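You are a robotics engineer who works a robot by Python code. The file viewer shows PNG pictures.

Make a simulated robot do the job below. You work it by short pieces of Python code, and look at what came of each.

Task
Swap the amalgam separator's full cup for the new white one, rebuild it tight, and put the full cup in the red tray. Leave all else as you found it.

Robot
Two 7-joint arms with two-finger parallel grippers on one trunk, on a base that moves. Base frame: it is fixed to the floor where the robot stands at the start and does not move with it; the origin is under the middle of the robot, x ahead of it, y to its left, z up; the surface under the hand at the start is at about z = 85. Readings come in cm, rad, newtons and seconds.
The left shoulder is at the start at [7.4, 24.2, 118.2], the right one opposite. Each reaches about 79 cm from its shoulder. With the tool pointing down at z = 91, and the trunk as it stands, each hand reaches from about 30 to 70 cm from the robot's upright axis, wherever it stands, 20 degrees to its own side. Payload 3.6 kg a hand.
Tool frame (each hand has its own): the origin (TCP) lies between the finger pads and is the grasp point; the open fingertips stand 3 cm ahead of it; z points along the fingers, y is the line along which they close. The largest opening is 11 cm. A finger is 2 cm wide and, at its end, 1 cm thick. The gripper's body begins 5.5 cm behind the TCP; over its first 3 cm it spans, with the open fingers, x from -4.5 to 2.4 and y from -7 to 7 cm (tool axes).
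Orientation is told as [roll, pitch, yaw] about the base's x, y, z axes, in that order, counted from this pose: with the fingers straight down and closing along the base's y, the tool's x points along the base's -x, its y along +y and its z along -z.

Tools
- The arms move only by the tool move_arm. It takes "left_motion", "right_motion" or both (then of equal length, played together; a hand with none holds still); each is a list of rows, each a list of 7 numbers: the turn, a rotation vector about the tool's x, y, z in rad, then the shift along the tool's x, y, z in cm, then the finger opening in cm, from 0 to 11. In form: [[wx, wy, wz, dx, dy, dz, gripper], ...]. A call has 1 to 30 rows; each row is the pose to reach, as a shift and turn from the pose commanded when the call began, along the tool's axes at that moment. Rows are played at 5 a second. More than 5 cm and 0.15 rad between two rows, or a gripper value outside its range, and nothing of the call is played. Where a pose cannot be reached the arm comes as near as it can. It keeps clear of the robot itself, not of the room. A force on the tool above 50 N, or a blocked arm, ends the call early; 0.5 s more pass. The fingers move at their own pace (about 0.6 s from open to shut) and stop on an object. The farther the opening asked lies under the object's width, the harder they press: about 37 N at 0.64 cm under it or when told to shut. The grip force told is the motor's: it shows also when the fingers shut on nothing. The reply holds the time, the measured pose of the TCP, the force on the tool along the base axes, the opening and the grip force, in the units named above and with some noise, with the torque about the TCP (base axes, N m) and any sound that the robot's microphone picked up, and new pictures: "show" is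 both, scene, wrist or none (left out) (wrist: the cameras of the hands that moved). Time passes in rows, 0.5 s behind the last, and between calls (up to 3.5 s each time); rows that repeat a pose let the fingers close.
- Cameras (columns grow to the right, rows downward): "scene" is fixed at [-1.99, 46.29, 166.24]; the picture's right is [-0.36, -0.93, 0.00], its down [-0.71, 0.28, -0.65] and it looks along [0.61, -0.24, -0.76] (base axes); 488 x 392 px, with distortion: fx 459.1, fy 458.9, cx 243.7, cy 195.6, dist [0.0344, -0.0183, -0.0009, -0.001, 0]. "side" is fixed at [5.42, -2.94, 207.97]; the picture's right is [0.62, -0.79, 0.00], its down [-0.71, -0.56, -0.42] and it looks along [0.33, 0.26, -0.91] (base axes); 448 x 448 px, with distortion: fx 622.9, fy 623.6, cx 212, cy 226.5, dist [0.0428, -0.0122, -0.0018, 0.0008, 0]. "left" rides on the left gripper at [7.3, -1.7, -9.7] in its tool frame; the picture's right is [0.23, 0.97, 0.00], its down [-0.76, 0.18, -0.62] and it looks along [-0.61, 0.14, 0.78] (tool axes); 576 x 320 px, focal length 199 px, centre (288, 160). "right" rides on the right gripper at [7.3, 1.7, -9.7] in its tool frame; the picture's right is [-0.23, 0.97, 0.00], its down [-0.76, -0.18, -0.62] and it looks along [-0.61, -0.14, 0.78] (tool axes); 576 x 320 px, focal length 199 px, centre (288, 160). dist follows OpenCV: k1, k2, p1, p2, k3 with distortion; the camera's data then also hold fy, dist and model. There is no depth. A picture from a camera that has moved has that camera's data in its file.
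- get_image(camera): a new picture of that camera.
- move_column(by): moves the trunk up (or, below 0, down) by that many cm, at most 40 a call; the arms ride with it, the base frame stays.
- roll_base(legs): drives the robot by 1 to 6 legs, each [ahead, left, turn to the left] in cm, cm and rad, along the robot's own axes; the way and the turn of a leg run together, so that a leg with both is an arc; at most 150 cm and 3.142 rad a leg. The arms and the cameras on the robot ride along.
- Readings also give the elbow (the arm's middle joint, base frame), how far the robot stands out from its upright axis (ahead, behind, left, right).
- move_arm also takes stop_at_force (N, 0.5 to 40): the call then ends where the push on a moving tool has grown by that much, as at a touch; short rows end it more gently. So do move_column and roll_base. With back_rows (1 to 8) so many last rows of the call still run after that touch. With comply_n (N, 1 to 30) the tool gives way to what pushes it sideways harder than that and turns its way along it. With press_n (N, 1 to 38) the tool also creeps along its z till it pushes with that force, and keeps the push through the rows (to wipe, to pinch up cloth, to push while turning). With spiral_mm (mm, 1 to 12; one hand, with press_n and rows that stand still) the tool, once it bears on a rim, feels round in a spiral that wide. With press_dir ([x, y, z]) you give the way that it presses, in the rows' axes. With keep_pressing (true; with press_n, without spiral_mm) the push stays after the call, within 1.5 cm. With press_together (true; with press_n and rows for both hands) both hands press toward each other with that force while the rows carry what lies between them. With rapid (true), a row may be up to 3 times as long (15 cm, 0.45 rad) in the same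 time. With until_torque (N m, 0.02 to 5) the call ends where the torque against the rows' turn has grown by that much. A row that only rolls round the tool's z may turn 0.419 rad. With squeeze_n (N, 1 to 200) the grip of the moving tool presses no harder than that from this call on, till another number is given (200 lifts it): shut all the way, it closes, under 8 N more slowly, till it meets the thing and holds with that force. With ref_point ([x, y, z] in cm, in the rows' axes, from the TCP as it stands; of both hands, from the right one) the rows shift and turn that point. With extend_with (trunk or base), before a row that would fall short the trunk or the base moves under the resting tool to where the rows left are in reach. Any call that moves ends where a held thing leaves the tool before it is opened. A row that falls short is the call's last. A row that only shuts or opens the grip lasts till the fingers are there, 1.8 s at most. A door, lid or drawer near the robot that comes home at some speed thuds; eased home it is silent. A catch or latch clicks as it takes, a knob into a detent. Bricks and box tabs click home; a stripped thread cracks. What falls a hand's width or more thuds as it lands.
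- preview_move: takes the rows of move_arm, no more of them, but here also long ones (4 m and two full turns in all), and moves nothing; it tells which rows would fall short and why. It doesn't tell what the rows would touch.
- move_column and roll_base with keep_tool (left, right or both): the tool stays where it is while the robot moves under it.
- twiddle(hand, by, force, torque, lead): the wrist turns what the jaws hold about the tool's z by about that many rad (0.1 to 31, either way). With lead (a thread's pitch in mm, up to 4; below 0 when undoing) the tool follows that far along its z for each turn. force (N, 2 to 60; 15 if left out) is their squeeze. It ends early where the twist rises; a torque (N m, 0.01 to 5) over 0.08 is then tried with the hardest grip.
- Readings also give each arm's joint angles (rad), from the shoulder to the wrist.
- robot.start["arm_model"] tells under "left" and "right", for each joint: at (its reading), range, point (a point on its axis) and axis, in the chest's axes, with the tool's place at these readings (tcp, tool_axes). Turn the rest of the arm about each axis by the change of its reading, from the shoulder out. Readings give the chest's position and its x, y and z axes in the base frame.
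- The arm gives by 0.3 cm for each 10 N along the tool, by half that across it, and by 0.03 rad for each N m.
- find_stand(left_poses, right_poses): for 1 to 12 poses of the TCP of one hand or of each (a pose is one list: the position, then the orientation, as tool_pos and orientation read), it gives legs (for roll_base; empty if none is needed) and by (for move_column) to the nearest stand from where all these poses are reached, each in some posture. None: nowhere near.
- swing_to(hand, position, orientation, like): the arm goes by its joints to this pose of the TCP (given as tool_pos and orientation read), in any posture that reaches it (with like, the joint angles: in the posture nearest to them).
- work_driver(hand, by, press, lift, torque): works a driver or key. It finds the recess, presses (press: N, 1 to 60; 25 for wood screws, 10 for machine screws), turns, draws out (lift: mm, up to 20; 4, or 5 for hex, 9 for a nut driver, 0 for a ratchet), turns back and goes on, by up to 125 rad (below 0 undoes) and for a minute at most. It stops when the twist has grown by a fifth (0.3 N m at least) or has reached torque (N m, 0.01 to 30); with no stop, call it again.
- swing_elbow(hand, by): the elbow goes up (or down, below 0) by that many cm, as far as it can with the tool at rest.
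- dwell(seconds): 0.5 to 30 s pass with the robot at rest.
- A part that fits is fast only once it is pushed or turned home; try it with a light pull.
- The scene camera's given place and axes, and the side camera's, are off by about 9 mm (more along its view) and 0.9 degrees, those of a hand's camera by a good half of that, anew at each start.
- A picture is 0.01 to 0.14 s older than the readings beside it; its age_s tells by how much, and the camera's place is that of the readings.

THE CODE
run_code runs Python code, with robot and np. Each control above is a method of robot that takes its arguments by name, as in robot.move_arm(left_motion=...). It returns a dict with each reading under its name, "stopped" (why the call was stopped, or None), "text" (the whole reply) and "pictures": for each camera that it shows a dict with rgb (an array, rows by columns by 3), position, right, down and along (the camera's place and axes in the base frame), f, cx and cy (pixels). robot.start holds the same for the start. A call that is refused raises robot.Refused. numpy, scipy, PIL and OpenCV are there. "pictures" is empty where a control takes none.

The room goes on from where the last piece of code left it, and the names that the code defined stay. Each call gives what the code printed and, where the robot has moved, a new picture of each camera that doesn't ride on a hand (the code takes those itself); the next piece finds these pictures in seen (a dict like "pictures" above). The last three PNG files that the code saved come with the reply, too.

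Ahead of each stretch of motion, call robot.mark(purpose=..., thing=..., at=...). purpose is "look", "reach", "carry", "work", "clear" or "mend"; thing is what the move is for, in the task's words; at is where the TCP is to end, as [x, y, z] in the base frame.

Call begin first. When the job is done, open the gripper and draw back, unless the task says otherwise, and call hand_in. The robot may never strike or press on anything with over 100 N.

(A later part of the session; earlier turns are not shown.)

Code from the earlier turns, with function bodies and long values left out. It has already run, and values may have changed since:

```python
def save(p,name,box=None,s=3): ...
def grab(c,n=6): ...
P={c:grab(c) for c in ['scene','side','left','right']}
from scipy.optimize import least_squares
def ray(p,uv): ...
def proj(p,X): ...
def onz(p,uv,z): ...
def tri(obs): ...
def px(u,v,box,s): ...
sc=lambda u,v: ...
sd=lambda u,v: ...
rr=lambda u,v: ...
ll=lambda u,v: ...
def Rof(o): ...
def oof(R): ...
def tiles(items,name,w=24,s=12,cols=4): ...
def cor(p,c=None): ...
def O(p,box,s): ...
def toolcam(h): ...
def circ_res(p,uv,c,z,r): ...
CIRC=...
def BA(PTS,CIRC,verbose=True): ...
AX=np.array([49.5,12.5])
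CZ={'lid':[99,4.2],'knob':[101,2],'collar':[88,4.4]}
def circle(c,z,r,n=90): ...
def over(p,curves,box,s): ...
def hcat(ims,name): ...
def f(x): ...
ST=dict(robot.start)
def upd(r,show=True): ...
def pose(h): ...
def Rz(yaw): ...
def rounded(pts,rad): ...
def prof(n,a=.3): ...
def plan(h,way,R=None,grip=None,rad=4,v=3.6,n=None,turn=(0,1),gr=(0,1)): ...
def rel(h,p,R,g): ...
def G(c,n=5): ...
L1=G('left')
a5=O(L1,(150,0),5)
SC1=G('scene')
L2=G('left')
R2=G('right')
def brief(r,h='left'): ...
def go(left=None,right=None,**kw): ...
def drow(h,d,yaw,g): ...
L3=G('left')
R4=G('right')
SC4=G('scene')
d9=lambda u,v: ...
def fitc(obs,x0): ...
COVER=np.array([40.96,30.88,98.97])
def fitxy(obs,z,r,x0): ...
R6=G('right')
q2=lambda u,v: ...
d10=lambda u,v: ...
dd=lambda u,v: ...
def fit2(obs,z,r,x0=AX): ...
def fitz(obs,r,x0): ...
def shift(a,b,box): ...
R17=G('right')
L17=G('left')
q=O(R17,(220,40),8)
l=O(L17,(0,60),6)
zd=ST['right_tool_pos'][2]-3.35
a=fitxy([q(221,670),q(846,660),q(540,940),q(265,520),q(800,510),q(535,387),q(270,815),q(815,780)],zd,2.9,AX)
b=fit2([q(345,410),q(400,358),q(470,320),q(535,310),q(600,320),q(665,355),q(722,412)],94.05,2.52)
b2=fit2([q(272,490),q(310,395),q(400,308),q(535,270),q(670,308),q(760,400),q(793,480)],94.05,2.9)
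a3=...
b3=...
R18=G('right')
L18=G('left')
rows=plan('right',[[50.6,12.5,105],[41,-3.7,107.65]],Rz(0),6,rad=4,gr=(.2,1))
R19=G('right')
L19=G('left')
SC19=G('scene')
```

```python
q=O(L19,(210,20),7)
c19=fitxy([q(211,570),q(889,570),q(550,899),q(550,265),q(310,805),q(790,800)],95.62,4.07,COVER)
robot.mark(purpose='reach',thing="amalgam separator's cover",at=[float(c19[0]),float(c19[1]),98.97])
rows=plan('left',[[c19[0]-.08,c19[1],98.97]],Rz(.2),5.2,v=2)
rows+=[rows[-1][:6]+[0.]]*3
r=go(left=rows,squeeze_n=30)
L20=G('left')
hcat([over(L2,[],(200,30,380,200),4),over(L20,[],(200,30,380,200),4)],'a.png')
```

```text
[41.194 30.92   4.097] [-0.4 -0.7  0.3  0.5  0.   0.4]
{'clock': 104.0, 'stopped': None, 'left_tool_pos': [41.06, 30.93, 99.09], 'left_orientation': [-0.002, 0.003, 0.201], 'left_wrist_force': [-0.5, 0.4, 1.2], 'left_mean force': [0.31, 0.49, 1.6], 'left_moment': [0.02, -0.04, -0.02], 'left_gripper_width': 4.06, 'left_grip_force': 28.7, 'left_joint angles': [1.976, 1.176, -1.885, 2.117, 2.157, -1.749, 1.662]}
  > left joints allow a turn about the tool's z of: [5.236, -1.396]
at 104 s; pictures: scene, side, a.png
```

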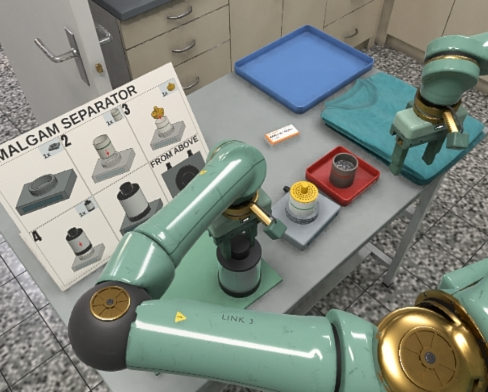

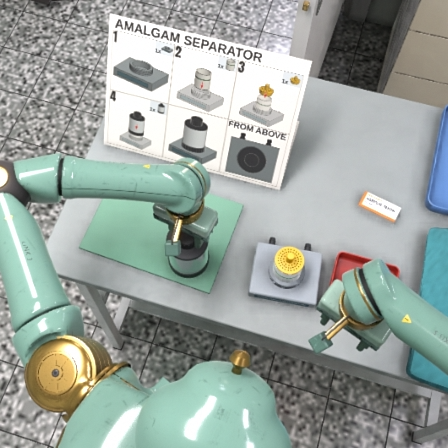

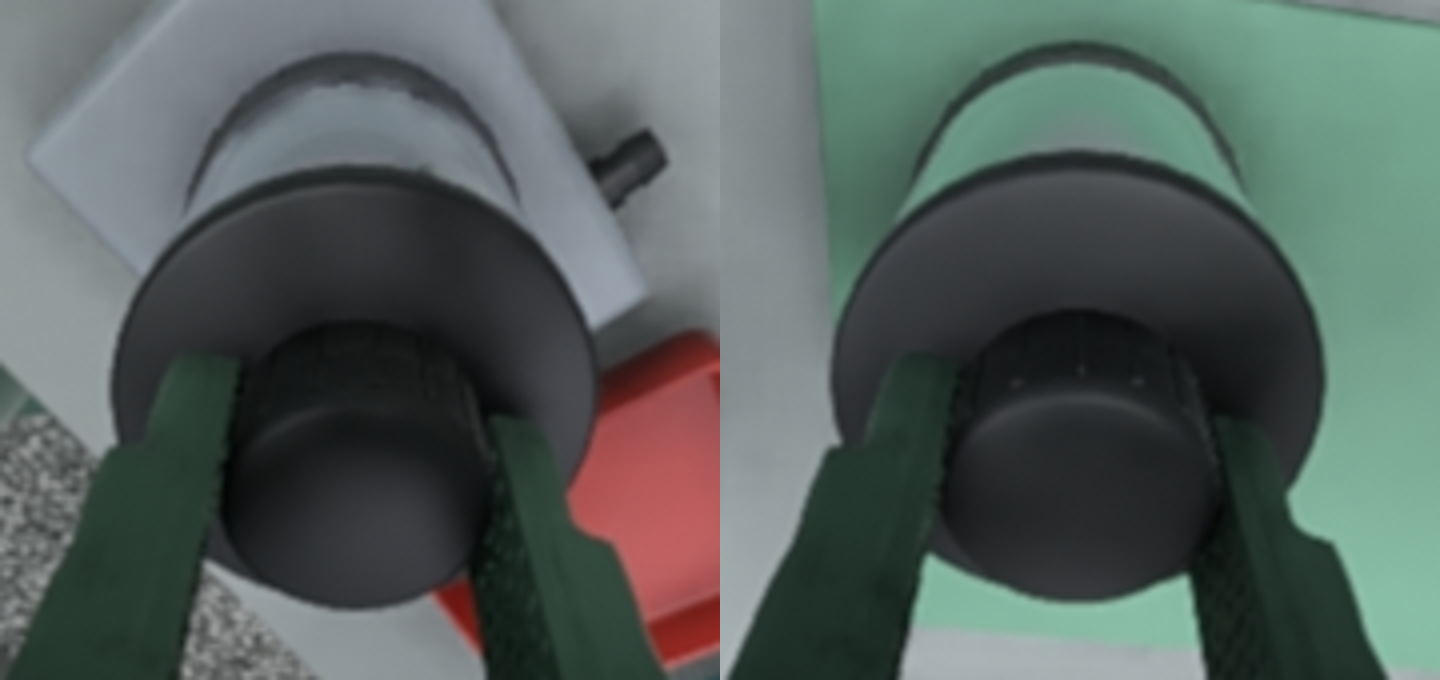

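```python
TC=toolcam('left')
for nm,off,pts in [('first',0,[(111,385),(598,390),(355,182),(150,275),(560,275),(575,485)]),('now',720,[(831,378),(1324,378),(1078,168),(870,265),(1287,265),(1300,478)])]:
    t=O(TC,(200,30),4);print(nm);e=fitz([t(u-off,v) for u,v in pts],4.09,[0,0,3.3])
robot.mark(purpose='carry',thing="amalgam separator's cover",at=[50.5,12.6,102.4])
tg=np.array([50.5,12.5])-(Rz(1.4)@np.r_[e[0],0,0])[:2];print(tg)
rows=plan('left',[[41.06,30.93,114],[tg[0],tg[1],115.5],[tg[0],tg[1],103.9]],Rz(1.4),0,rad=[7,3.5],turn=(.05,.8),v=3.2)
print(len(rows),robot.preview_move(left_motion=rows)['text'])
p0,Ra=pose('left');print(np.array([p0+Ra@np.array(x[3:6]) for x in rows]).round(1))
```

```text
first
[-0.082 -0.029  3.276] [-0.1 -0.2 -0.4  0.3  0.4  0. ]
now
[ 0.115 -0.024  3.233] [-0.1 -0.2 -0.3  0.2  0.4  0. ]
[50.519 12.613]
20 every row is in reach
[[ 41.1  30.9  99.3]
 [ 41.1  30.9 100.1]
 [ 41.1  30.9 101.4]
 [ 41.1  30.9 103.2]
 [ 41.1  30.9 105.5]
 [ 41.1  30.9 108.4]
 [ 41.5  30.1 111.3]
 [ 42.5  28.1 113.5]
 [ 43.8  25.5 114.4]
 [ 45.3  22.8 114.7]
 [ 46.7  20.1 114.9]
 [ 48.1  17.3 115.1]
 [ 49.5  14.6 115.2]
 [ 50.5  12.7 113.2]
 [ 50.5  12.6 110.3]
 [ 50.5  12.6 108. ]
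 [ 50.5  12.6 106.2]
 [ 50.5  12.6 104.9]
 [ 50.5  12.6 104.2]
 [ 50.5  12.6 103.9]]
at 104 s; pictures: scene, side
```

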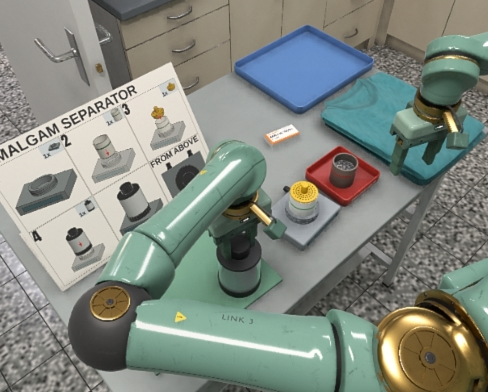

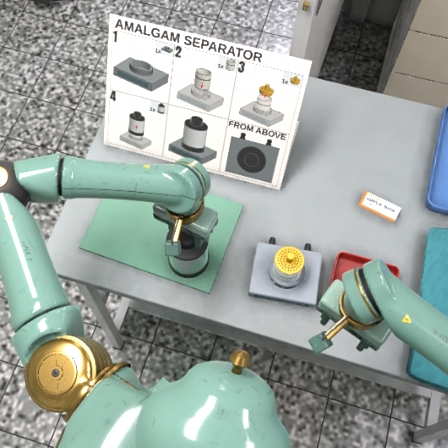

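```python
r=go(left=rows)
R21=G('right');L21=G('left');SD21=G('side')
over(L21,[circle([50.5,12.5],89.53,3.64)],(200,10,380,140),7).save('a.png')
over(R21,[],(350,50,510,190),7).save('b.png')
over(SD21,[],(245,225,330,310),9).save('c.png')
```

```text
{'clock': 108.2, 'stopped': None, 'left_tool_pos': [50.56, 12.45, 103.82], 'left_orientation': [-0.004, -0.005, 1.395], 'left_wrist_force': [0.5, -0.2, -1.4], 'left_moment': [0.0, -0.01, 0.02], 'left_gripper_width': 4.06, 'left_grip_force': 29.1, 'left_joint angles': [2.171, 0.447, -2.056, 1.658, 2.407, -1.524, 2.897]}
  > left joints allow a turn about the tool's z of: [6.283, -0.524]
at 108 s; pictures: scene, side, a.png, b.png, c.png
```

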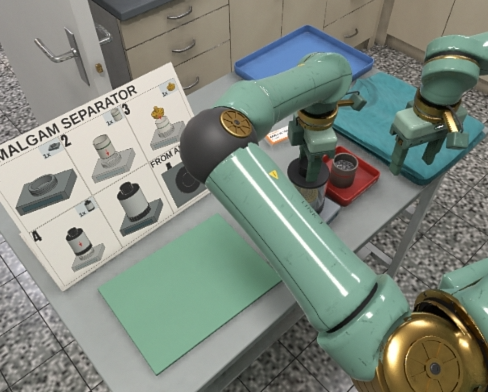

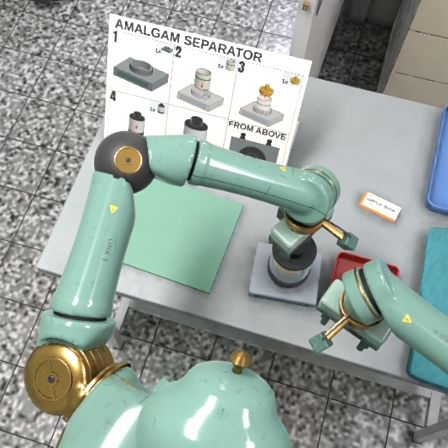

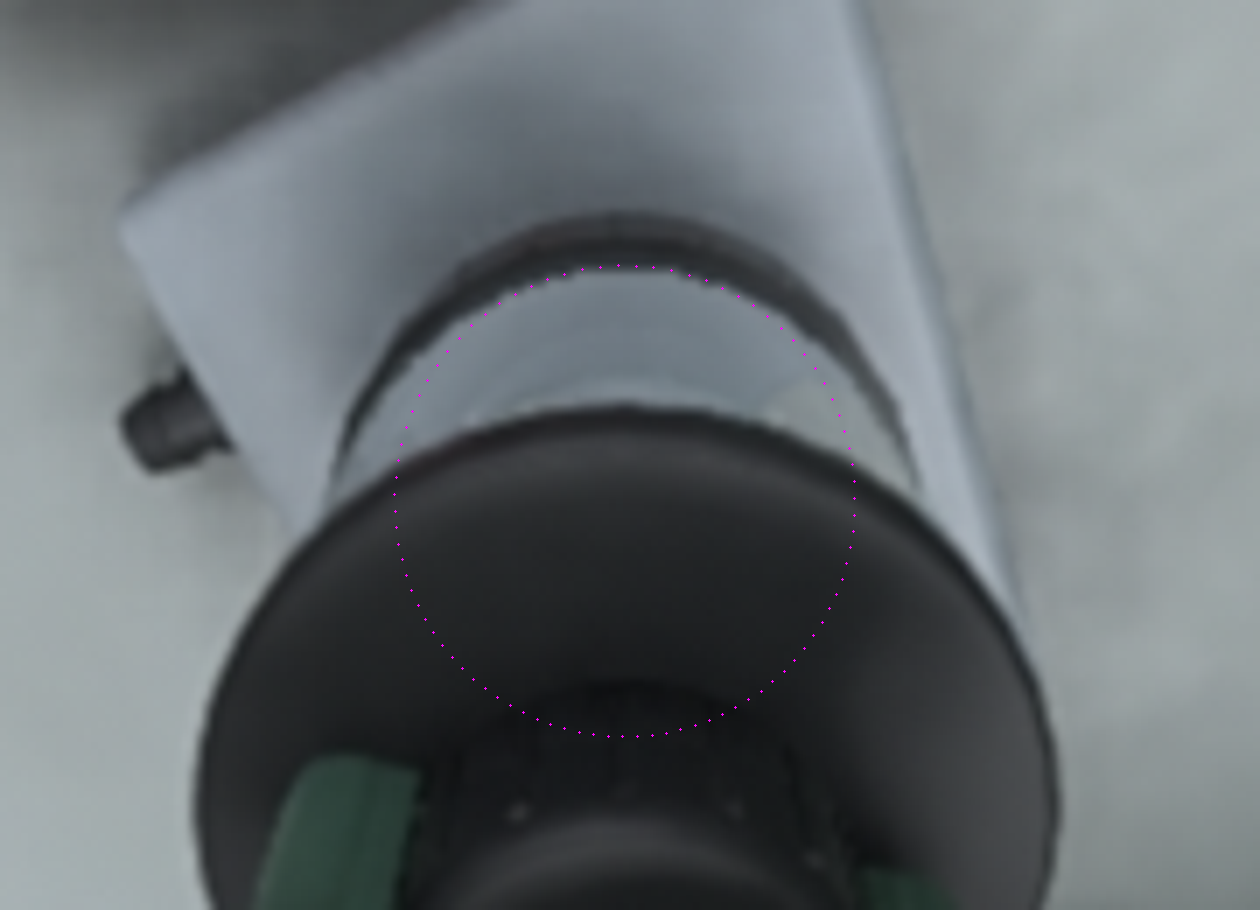

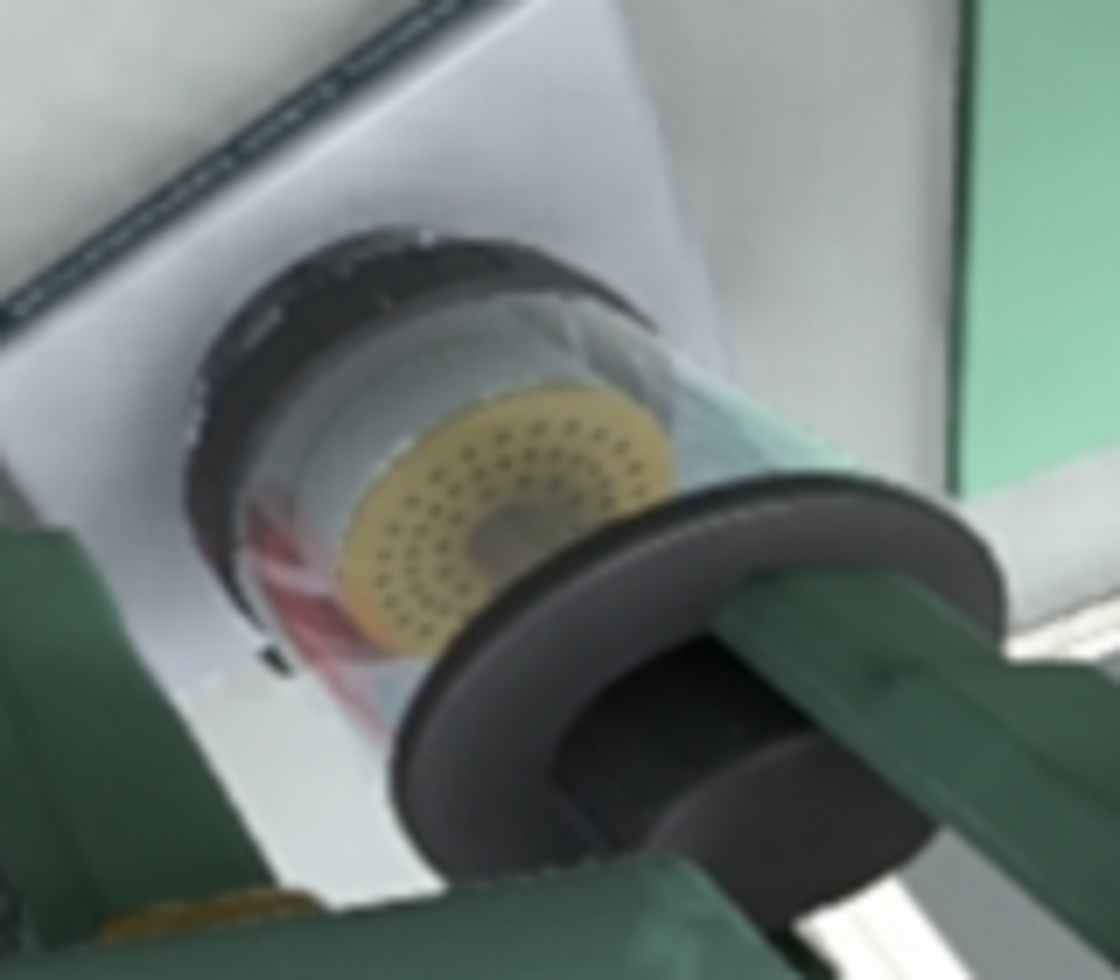

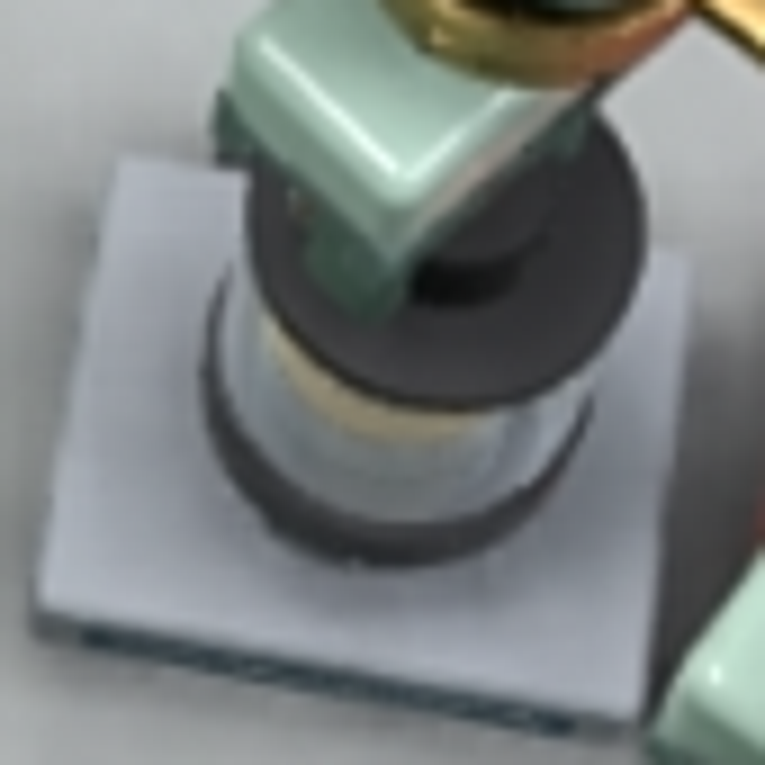

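```python
q=O(R21,(350,50),7);d=O(SD21,(245,225),9);l=O(L21,(200,10),7)
print('lid now');fitz([q(390,775),q(410,860),q(1006,610),q(975,535),q(850,490),q(700,520),q(560,595),q(450,695),d(648,235),d(248,215),d(600,115),d(600,350),d(450,405)],4.08,[*AX,100.5])
print('lid at start');fitz(CIRC['lid'][7:19],4.08,[*AX,98.2])
print('collar now');fit2([q(183,490),q(195,420),q(480,240),q(550,255),d(203,410),d(400,568),d(240,492),d(500,535)],90.55,4.3)
print('collar start');fit2(CIRC['collar'][4:12],88.25,4.3)
print('collar hand cam');fit2([l(625,211),l(500,245),l(750,243),l(420,315),l(830,310)],90.55,4.3)
print('base corner', onz(cor(L21),l(119,222)[1],87.6), onz(cor(L3),O(L3,(150,0),4)(252,142)[1],87.6), onz(cor(L1),a5(1008,440)[1],87.6), onz(cor(L2),O(L2,(150,0),4)(848,413)[1],87.6))
```

```text
lid now
[ 50.234  11.996 100.659] [-2.2 -0.7 -0.2 -0.5 -0.7  0.1  0.9  0.6  0.2 -0.8 -0.1  0.6  0.7]
lid at start
[50.418 12.469 98.156] [-0.6  0.2 -0.1 -0.6  0.5 -0.2  0.4 -0.2 -0.7  0.2  1.6  0.5]
collar now
[50.406 12.21 ] [-0.1 -1.  -0.1  0.1 -0.1  0.4 -0.1  1.1]
collar start
[50.393 12.558] [ 0.  -0.1 -0.2  0.4  0.3 -0.4  0.1  0.1]
collar hand cam
[50.477 12.406] [-0.7 -0.2 -0.2  0.7  0.7]
base corner [58.449  9.051 87.6  ] [58.552  9.129 87.6  ] [58.366  8.997 87.6  ] [58.271  8.98  87.6  ]
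at 108 s; pictures: none, as the robot has not moved
```

```python
r=go(left=[drow('left',[-.04,.15,-d],0,0) for d in np.arange(.25,2.55,.25)],stop_at_force=6)
R22=G('right');L22=G('left');SD22=G('side')
cv=[circle([50.42,12.5],ST['left_tool_pos'][2]-13.25,4.3),circle([50.42,12.5],ST['left_tool_pos'][2]-3.3,4.08)]
hcat([over(R22,cv,(350,50,510,190),5),over(SD22,cv,(245,225,330,310),8)],'a.png')
hcat([over(L20,[],(200,30,380,200),4),over(L22,[],(200,30,380,200),4)],'b.png')
```

```text
{'clock': 110.2, 'stopped': "stopped in row 8 (left hand): the force on the tool changed by as much as was asked; the commanded pose now lies on the row's line, as far along as the tool got", 'left_tool_pos': [50.52, 12.74, 102.13], 'left_orientation': [-0.003, -0.007, 1.397], 'left_wrist_force': [-1.0, 2.4, 1.1], 'left_moment': [0.08, 0.08, -0.03], 'left_gripper_width': 4.06, 'left_grip_force': 28.7, 'left_joint angles': [2.142, 0.449, -2.066, 1.667, 2.365, -1.494, 2.896]}
  > left joints allow a turn about the tool's z of: [6.283, -0.524]
  > stopped in row 8 (left hand): the force on the tool changed by as much as was asked; the commanded pose now lies on the row's line, as far along as the tool got
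at 110 s; pictures: scene, side, a.png, b.png
```

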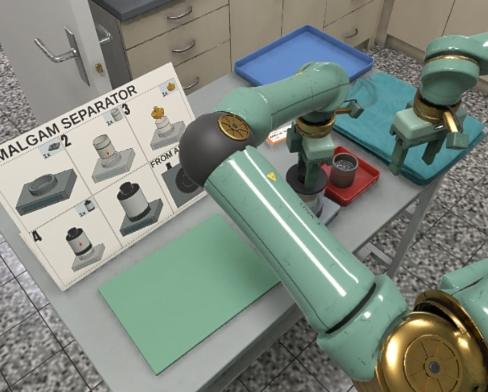

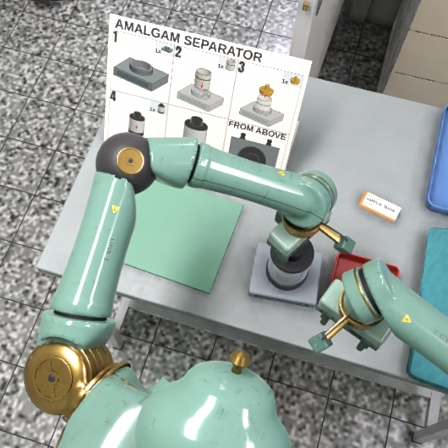

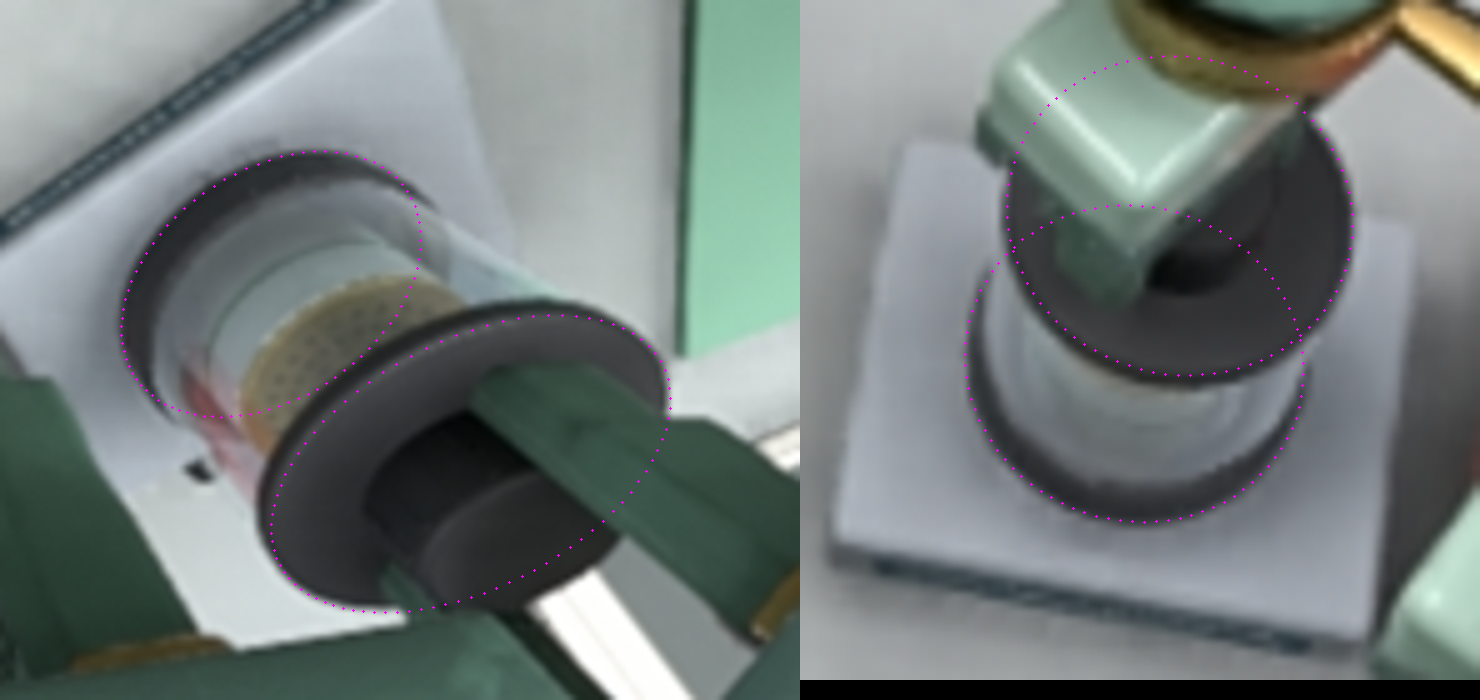

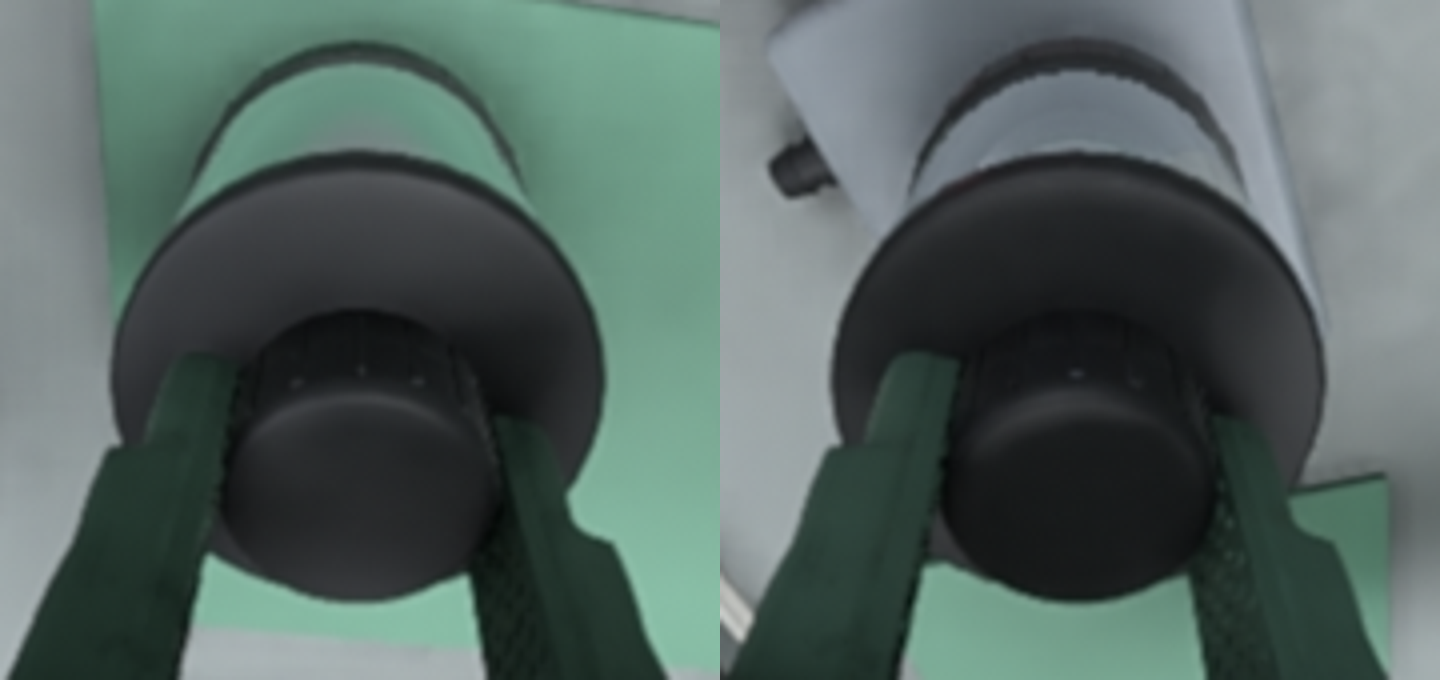

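```python
robot.mark(purpose='work',thing="amalgam separator's cover",at=[50.47,12.5,101.5])
def screw(ang,ecc=0.,extra=0.,lead=.3,g=0.,step=.36,shift=(0,0)):
    n=int(np.ceil(abs(ang)/step/.8));rows=[];_,R=pose('left');sh=R.T@np.r_[shift,0]
    for s in prof(n,.2):
        a=ang*s
        rows.append([0,0,float(a),float(ecc*(1-np.cos(a))+sh[0]*s),float(-ecc*np.sin(a)+sh[1]*s),float(lead*a/2/np.pi+extra*min(1,s*5)),g])
    return rows
rows=screw(2.8,.17,.08)
print(robot.preview_move(left_motion=rows)['text'])
r=go(left=rows,until_torque=.25)
```

```text
every row is in reach
{'clock': 112.6, 'stopped': None, 'left_tool_pos': [50.44, 12.32, 102.02], 'left_orientation': [-0.004, -0.001, -1.403], 'left_wrist_force': [-1.0, 2.1, -0.1], 'left_moment': [-0.07, 0.31, 0.03], 'left_gripper_width': 4.06, 'left_grip_force': 28.6, 'left_joint angles': [1.744, 0.52, -1.522, 1.658, 2.258, -1.993, 0.393]}
  > left joints allow a turn about the tool's z of: [3.84, -3.316]
at 113 s; pictures: scene, side
```

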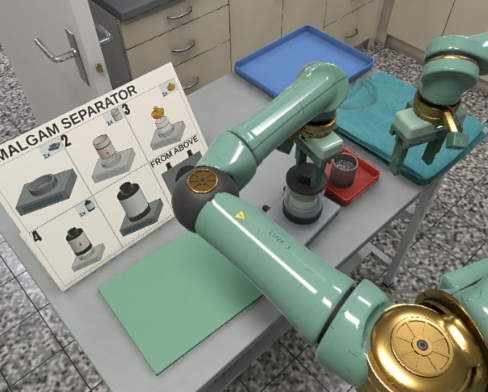

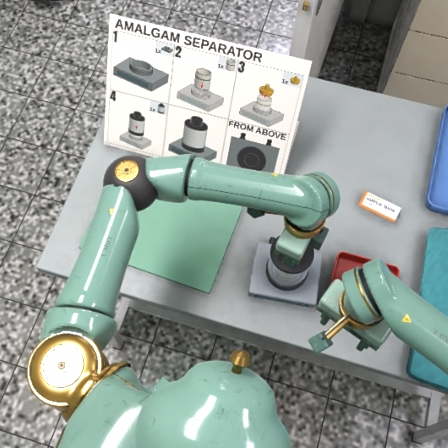

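```python
rows=screw(2.8,.17,.03)
print(robot.preview_move(left_motion=rows)['text'])
r=go(left=rows,until_torque=.25)
print(ST['left_elbow'])
```

```text
every row is in reach
{'clock': 114.9, 'stopped': None, 'left_tool_pos': [50.37, 12.79, 101.89], 'left_orientation': [-0.003, 0.002, 2.081], 'left_wrist_force': [-0.6, 3.2, -0.6], 'left_moment': [-0.01, 0.0, 0.02], 'left_gripper_width': 4.06, 'left_grip_force': 28.5, 'left_joint angles': [1.445, 0.468, -1.122, 1.674, 2.295, -2.457, -2.14]}
  > left joints allow a turn about the tool's z of: [1.047, -6.109]
[35.48, 35.96, 111.82]
at 115 s; pictures: scene, side
```

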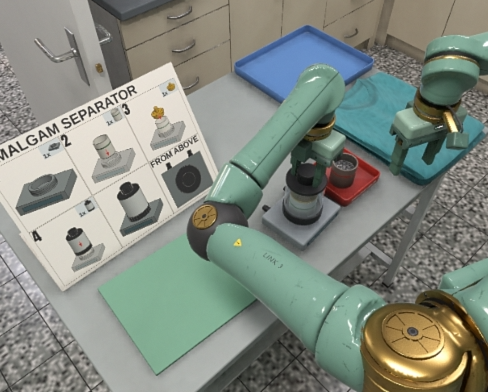

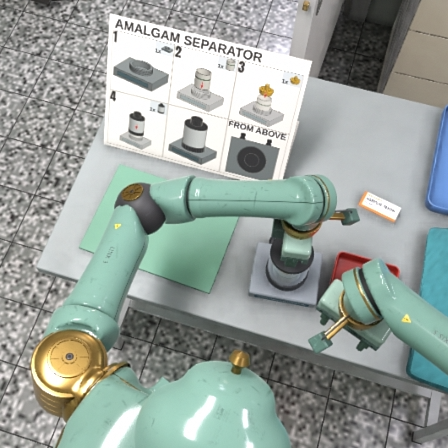

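```python
def regrip(back,dx=0.,shift=(0,0),dz=0.):
    _,R=pose('left');sh=R.T@np.r_[shift,0]+[dx,0,dz]
    n=int(np.ceil(back/.4/.85));rows=[[0,0,0,0,0,0,5.4]]
    for s in prof(n,.15): rows.append([0,0,float(-back*s),*[float(x) for x in sh*min(1,s*4)],5.4])
    rows+=[rows[-1][:6]+[0.]]*2
    return rows
rows=regrip(5.3,.19,(0,.04))
print(len(rows),robot.preview_move(left_motion=rows)['text'])
r=go(left=rows,squeeze_n=200)
if np.linalg.norm(r['left_wrist_force'])<12:
    r=go(left=screw(5.4,0,0.03),until_torque=.22)
L23=G('left')
hcat([over(L2,[],(200,30,380,200),4),over(L23,[],(200,30,380,200),4)],'b.png')
```

```text
19 every row is in reach
{'clock': 119.8, 'stopped': None, 'left_tool_pos': [50.41, 12.44, 101.94], 'left_orientation': [0.0, -0.003, 1.104], 'left_wrist_force': [0.9, -1.3, 6.4], 'left_mean force': [1.27, -0.74, 6.51], 'left_moment': [-0.02, 0.03, 0.01], 'left_gripper_width': 4.07, 'left_grip_force': 36.7, 'left_joint angles': [2.211, 0.403, -2.178, 1.665, 2.412, -1.388, 2.529]}
  > left joints allow a turn about the tool's z of: [6.283, -0.698]
{'clock': 123.9, 'stopped': None, 'left_tool_pos': [50.42, 12.51, 101.74], 'left_orientation': [0.001, 0.0, 1.99], 'left_wrist_force': [0.4, 3.7, 5.4], 'left_moment': [0.11, 0.22, -0.01], 'left_gripper_width': 4.07, 'left_grip_force': 37.1, 'left_joint angles': [1.449, 0.461, -1.126, 1.665, 2.299, -2.457, -2.231]}
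  > left joints allow a turn about the tool's z of: [1.047, -6.109]
at 124 s; pictures: scene, side, b.png
```

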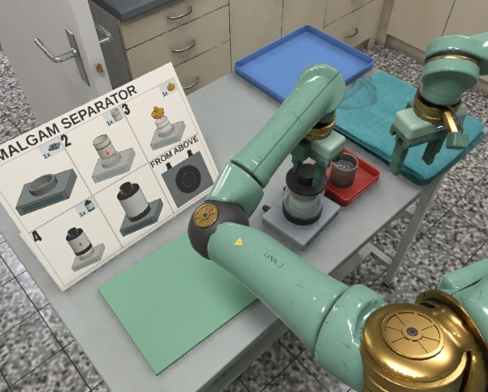

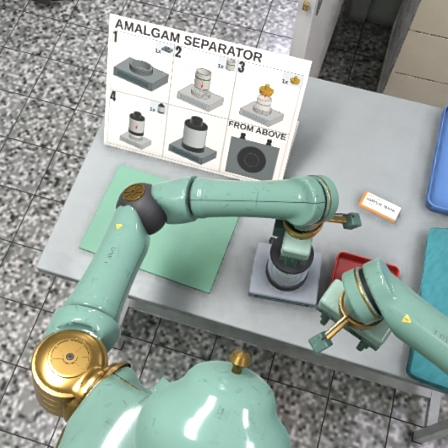

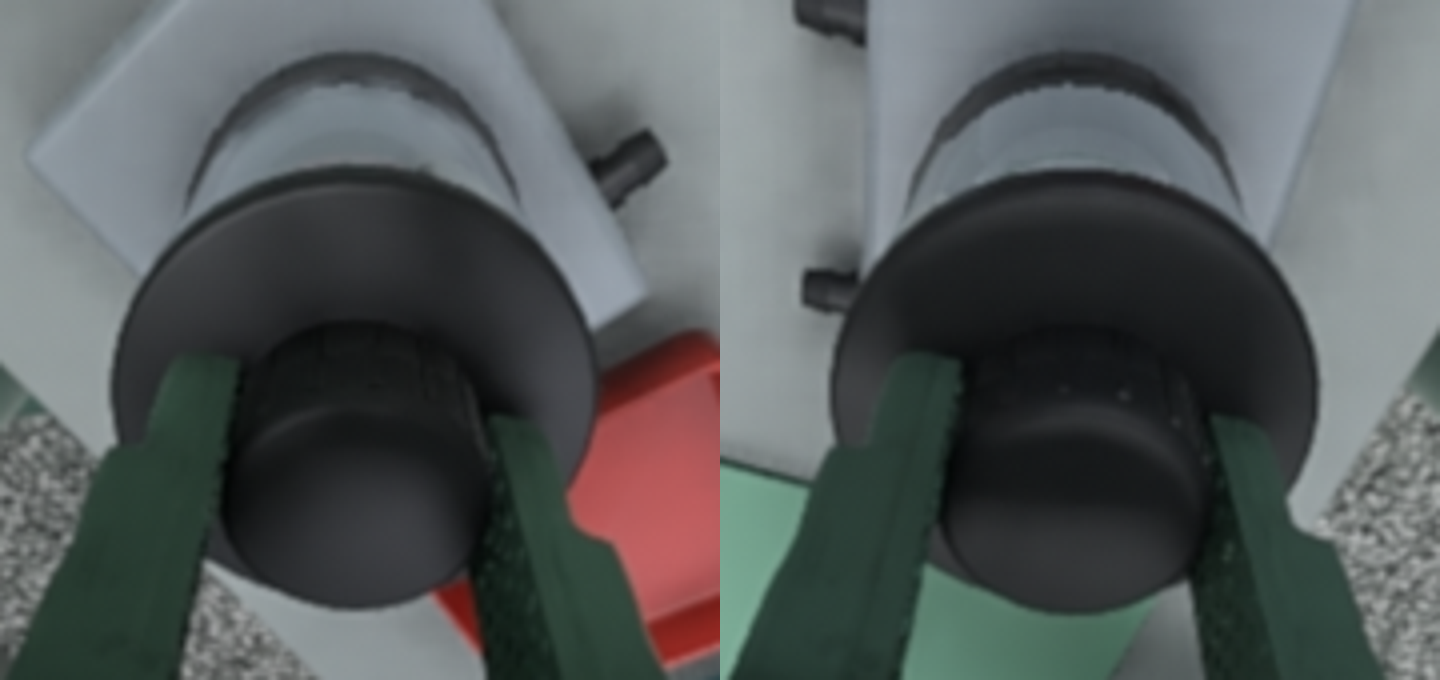

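```python
rows=regrip(5.5,0,(0,.03),-.1)
print(len(rows),robot.preview_move(left_motion=rows)['text'])
r=go(left=rows)
if np.linalg.norm(r['left_wrist_force'])<12:
    A=np.cumsum([.12,.25]+[.36]*7+[.28,.22,.18]+[.14]*16)
    r=go(left=[[0,0,float(a),0,0,float(.3*a/6.283),0] for a in A],until_torque=.2)
L24=G('left');R24=G('right');SD24=G('side')
cv=[circle(AX,*CZ['collar']),circle(AX,*CZ['lid'])]
hcat([over(R24,cv,(350,50,510,190),5),over(SD24,cv,(245,225,330,310),8)],'a.png')
```

```text
20 every row is in reach
{'clock': 129.1, 'stopped': None, 'left_tool_pos': [50.38, 12.55, 102.04], 'left_orientation': [0.001, -0.002, 1.2], 'left_wrist_force': [-0.2, 1.1, 10.1], 'left_mean force': [-1.64, 1.16, 10.53], 'left_moment': [0.01, 0.12, 0.04], 'left_gripper_width': 4.1, 'left_grip_force': 36.8, 'left_joint angles': [2.234, 0.391, -2.208, 1.662, 2.433, -1.361, 2.597]}
  > left joints allow a turn about the tool's z of: [6.283, -0.698]
{'clock': 135.1, 'stopped': None, 'left_tool_pos': [50.5, 12.43, 101.63], 'left_orientation': [0.0, 0.0, 1.678], 'left_wrist_force': [0.2, 0.2, 9.4], 'left_moment': [0.09, 0.3, 0.07], 'left_gripper_width': 4.1, 'left_grip_force': 36.8, 'left_joint angles': [1.41, 0.447, -1.072, 1.665, 2.321, -2.536, -2.496]}
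  > left joints allow a turn about the tool's z of: [0.698, -6.283]
at 135 s; pictures: scene, side, a.png
```

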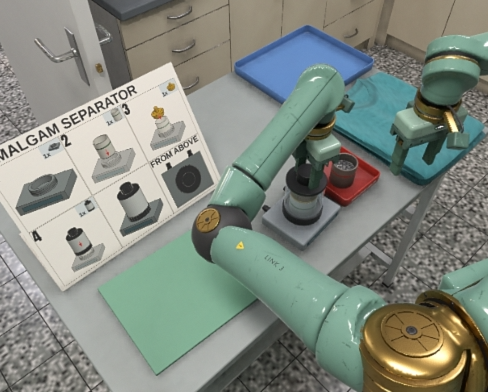

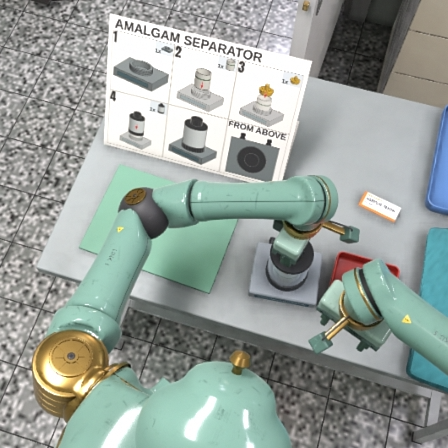

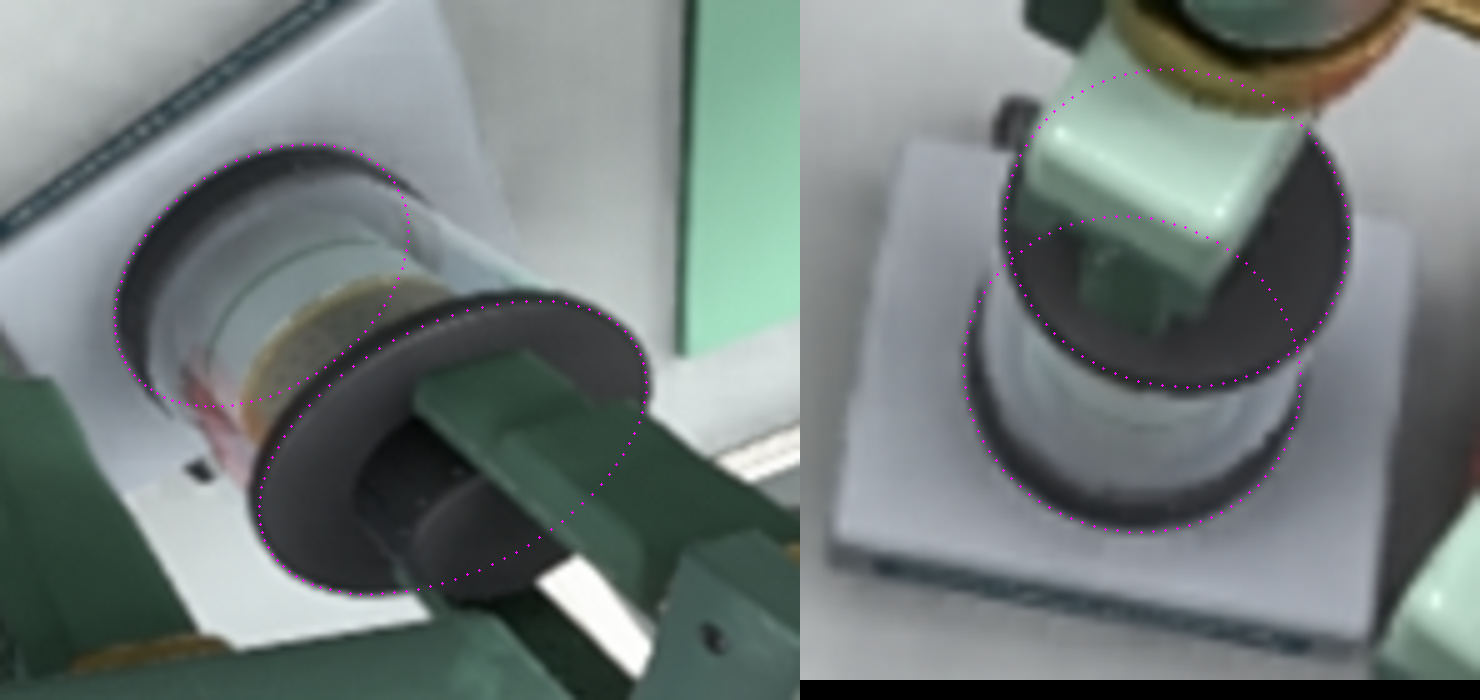

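```python
rows=regrip(2.8,0,(0,0),-.1)
rows=rows[:-2]+[rows[-3]]+rows[-2:]
r=go(left=rows)
A=np.cumsum([.08]+[.1]*24)
r=go(left=[[0,0,float(a),0,0,float(.3*a/6.283),0] for a in A],until_torque=.3)
```

```text
{'clock': 138.8, 'stopped': None, 'left_tool_pos': [50.45, 12.63, 101.84], 'left_orientation': [-0.001, 0.004, -1.812], 'left_wrist_force': [-0.1, 1.4, 9.0], 'left_mean force': [-0.14, 0.93, 8.85], 'left_moment': [0.0, 0.33, -0.04], 'left_gripper_width': 4.1, 'left_grip_force': 37.3, 'left_joint angles': [1.813, 0.524, -1.623, 1.662, 2.258, -1.899, -0.066]}
  > left joints allow a turn about the tool's z of: [3.491, -3.665]
{'clock': 144.2, 'stopped': None, 'left_tool_pos': [50.38, 12.55, 101.66], 'left_orientation': [-0.003, 0.002, 2.0], 'left_wrist_force': [1.6, -0.7, 8.3], 'left_moment': [-0.23, 0.21, 0.03], 'left_gripper_width': 4.1, 'left_grip_force': 37.1, 'left_joint angles': [1.464, 0.473, -1.148, 1.669, 2.285, -2.416, -2.25]}
  > left joints allow a turn about the tool's z of: [1.047, -6.109]
at 144 s; pictures: scene, side
```

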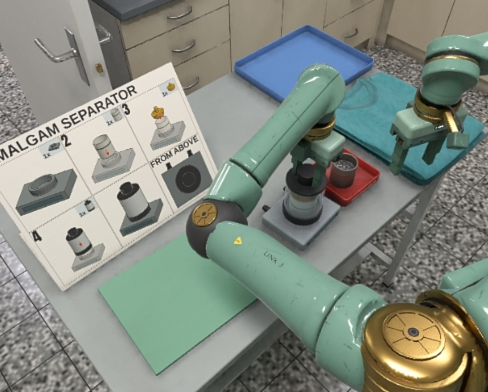

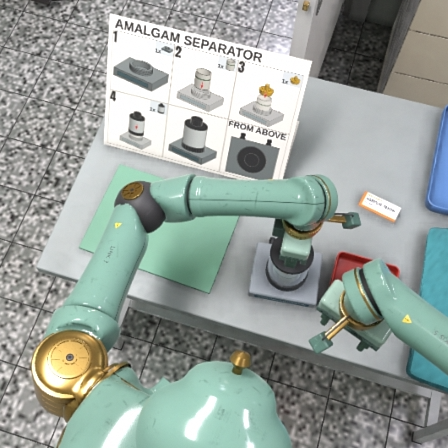

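```python
L25=G('left');R25=G('right');SD25=G('side');SC25=G('scene')
def edge(p,a,b,n=200):
    from scipy.ndimage import map_coordinates,gaussian_filter1d
    g=p['rgb'].astype(float).mean(2);t=np.linspace(0,1,n);a=np.array(a,float);b=np.array(b,float)
    pts=a+np.outer(t,b-a);v=map_coordinates(g,[pts[:,1],pts[:,0]],order=3);d=np.abs(gaussian_filter1d(v,6,order=1));return pts[np.argmax(d)]
def lidz(p):
    q=cor(p);obs=[]
    for ang in np.radians([100,115,130,145,-20,-35,-50]):
        u=np.array([np.cos(ang),np.sin(ang)])
        a,b=proj(q,[np.r_[AX+3.3*u,98.5],np.r_[AX+5*u,98.5]]);obs.append(edge(p,a,b))
    s=least_squares(lambda x:[circ_res(q,uv,AX,x[0],4.08) for uv in obs],[98.5],loss='soft_l1');return s.x.round(3),s.fun.round(1)
for nm,p in dict(R2=R2,R21=R21,R22=R22,R24=R24,R25=R25).items(): print(nm,lidz(p),p['position'])
print(shift(R22,R25,(400,35,445,60)),shift(R22,R24,(400,35,445,60)))
hcat([over(p,[],(390,90,500,185),5) for p in (R22,R24,R25)],'a.png')
hcat([over(p,[],(220,60,360,195),4) for p in (L23,L24,L25)],'b.png')
hcat([over(p,[],(270,150,345,240),8) for p in (P['scene'],SC25)],'c.png')
```

```text
R2 (array([98.929]), array([-2.2,  4.9,  1.6, -1.6, -1. ,  1.8, -2.6])) [ 33.63  -1.97 117.39]
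R21 (array([99.812]), array([ 0.2,  1.1,  1.2,  0.4,  0.2, -2.4, -2.4])) [ 33.71  -1.85 117.54]
R22 (array([98.804]), array([-0.1, -0.2, -0.2, -0.9,  0.3,  0. , -0.1])) [ 33.69  -1.82 117.54]
R24 (array([98.317]), array([-0.4,  0.1, -0.2, -0.5,  0.2,  0.4,  0.1])) [ 33.64  -1.87 117.56]
R25 (array([98.316]), array([ 0.1, -0.1, -0.2, -0.5,  0. ,  0.2, -0.1])) [ 33.68  -1.88 117.55]
(array([ 0.22, -0.07], dtype=float32), 0.983) (array([0.19, 0.06], dtype=float32), 0.981)
at 144 s; pictures: a.png, b.png, c.png
```

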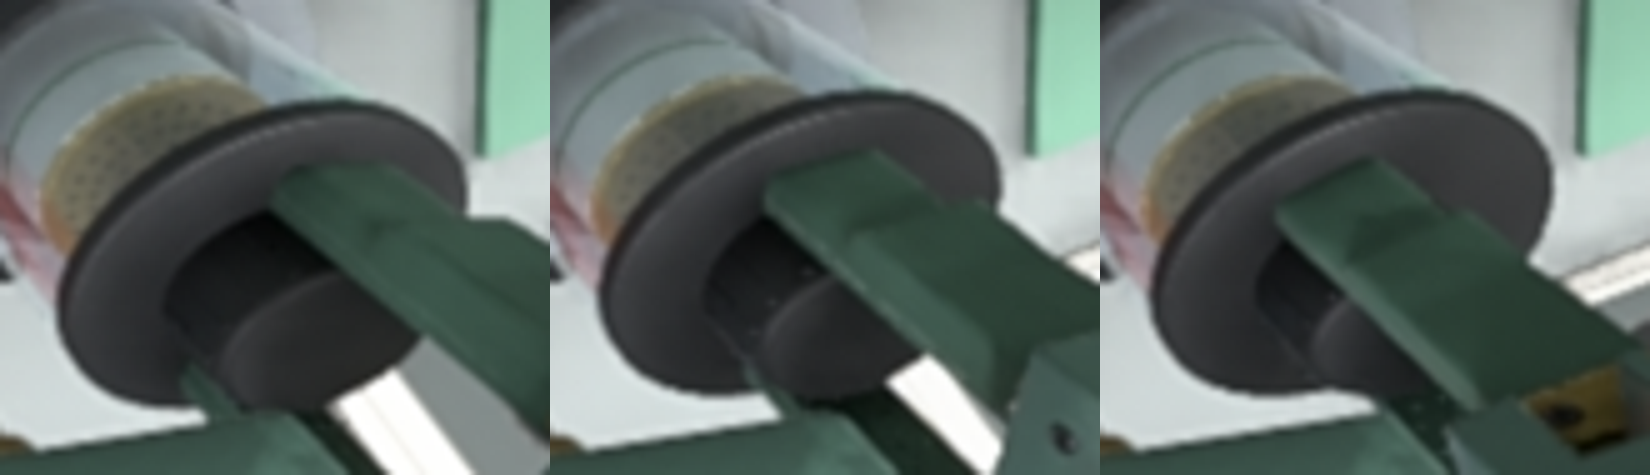

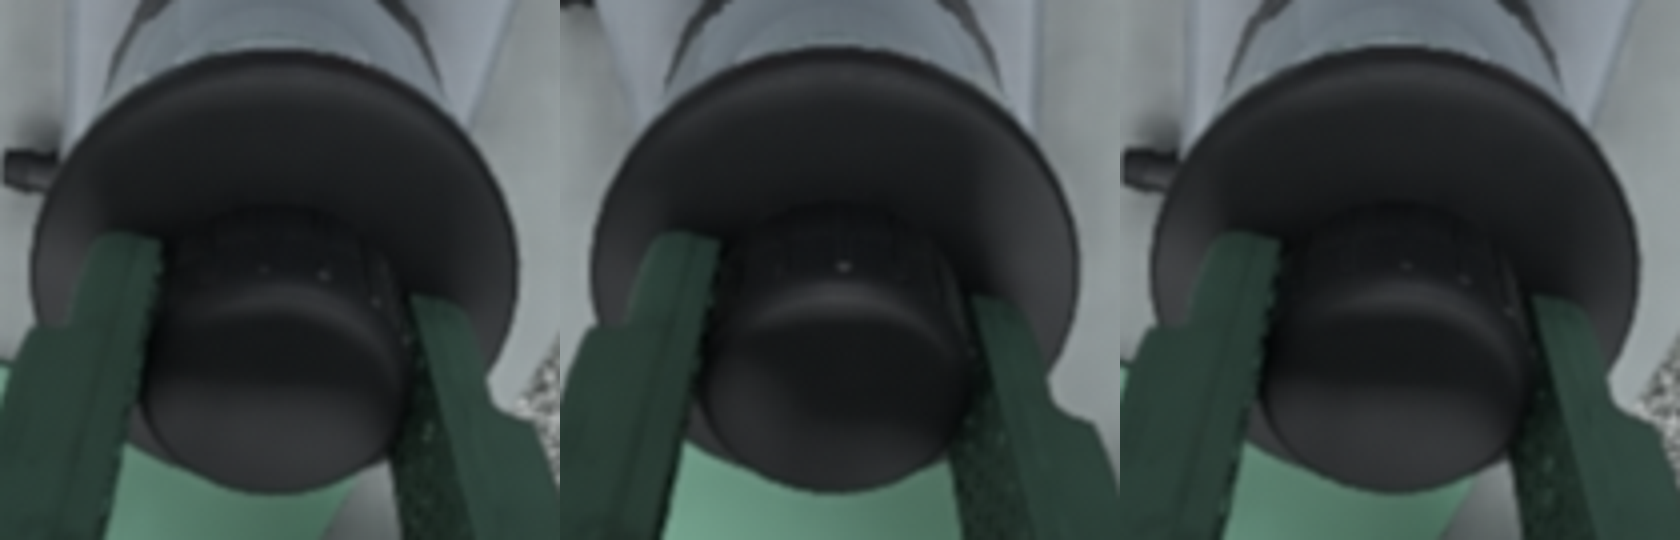

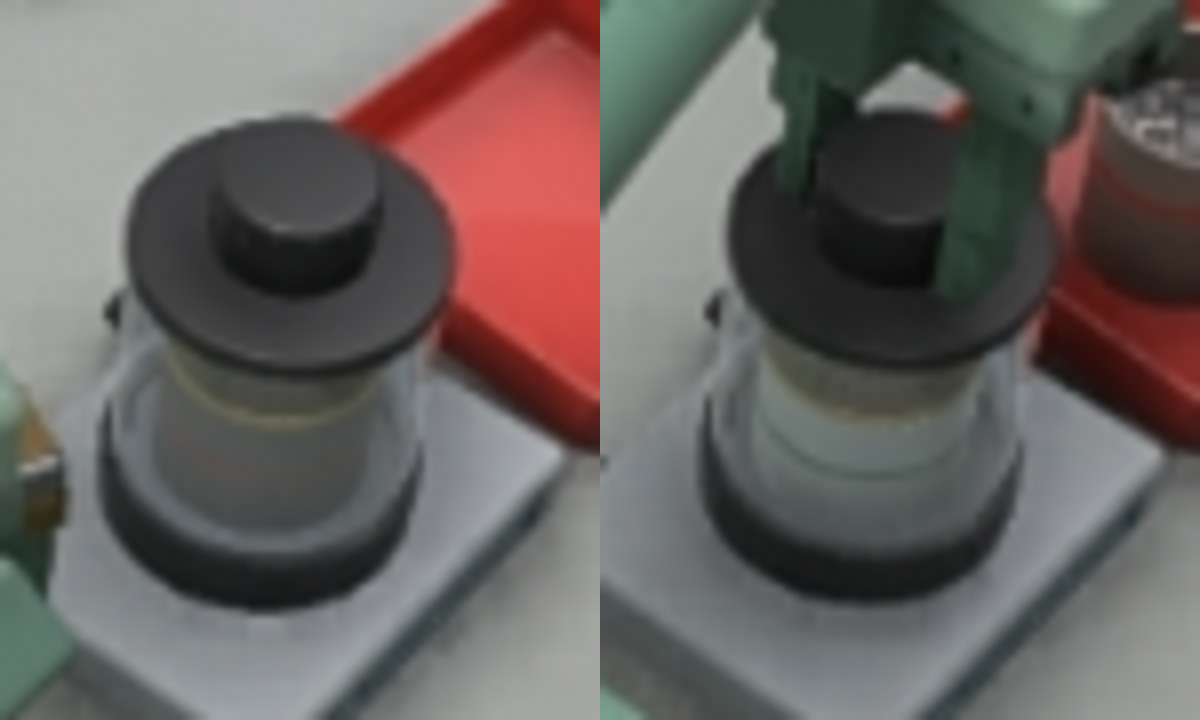

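```python
def hgt(p):
    out=[]
    for col,(v0,v1) in [(300,(193,198.5)),(303,(193.5,199)),(306,(194,199.5)),(309,(194,199.5)),(299,(222,228.5)),(303,(222.5,229)),(307,(222,228.5))]:
        out.append(edge(P['scene'],(col,v0),(col,v1))[1]-edge(p,(col,v0),(col,v1))[1])
    return np.round(np.array(out)*.3,2)
print('above start, cm',hgt(SC25),'check',hgt(SC1))
robot.mark(purpose='mend',thing="amalgam separator's cover",at=[50.45,12.5,102.05])
rows=[[0,0,0,0,0,-.35,0],[0,0,0,0,0,-.35,6],[0,0,-.03,0,0,-.8,6]]+[[0,0,float(-5.5*s),0,0,-.8,6] for s in prof(17,.15)]
r=go(left=rows)
R26=G('right');SC26=G('scene');L26=G('left');print(lidz(R26))
hcat([over(p,[],(390,90,500,185),6) for p in (R25,R26)],'a.png')
hcat([over(p,[],(220,60,360,195),4) for p in (L25,L26)],'b.png')
```

```text
above start, cm [-0.18 -0.24 -0.15 -0.25  0.21  0.31  0.24] check [-0.52 -0.57 -0.52 -0.56  0.   -0.01  0.  ]
{'clock': 148.8, 'stopped': None, 'left_tool_pos': [50.48, 12.55, 102.06], 'left_orientation': [-0.006, -0.005, 1.207], 'left_wrist_force': [-0.1, -0.5, 0.1], 'left_moment': [-0.01, 0.01, -0.01], 'left_gripper_width': 5.97, 'left_grip_force': 0.0, 'left_joint angles': [2.234, 0.396, -2.201, 1.674, 2.419, -1.361, 2.62]}
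  > left joints allow a turn about the tool's z of: [6.283, -0.698]
(array([98.496]), array([ 5.7, -6.5, -1.8, -0.8, -3.9,  0.9,  0.4]))
at 149 s; pictures: scene, side, a.png, b.png
```

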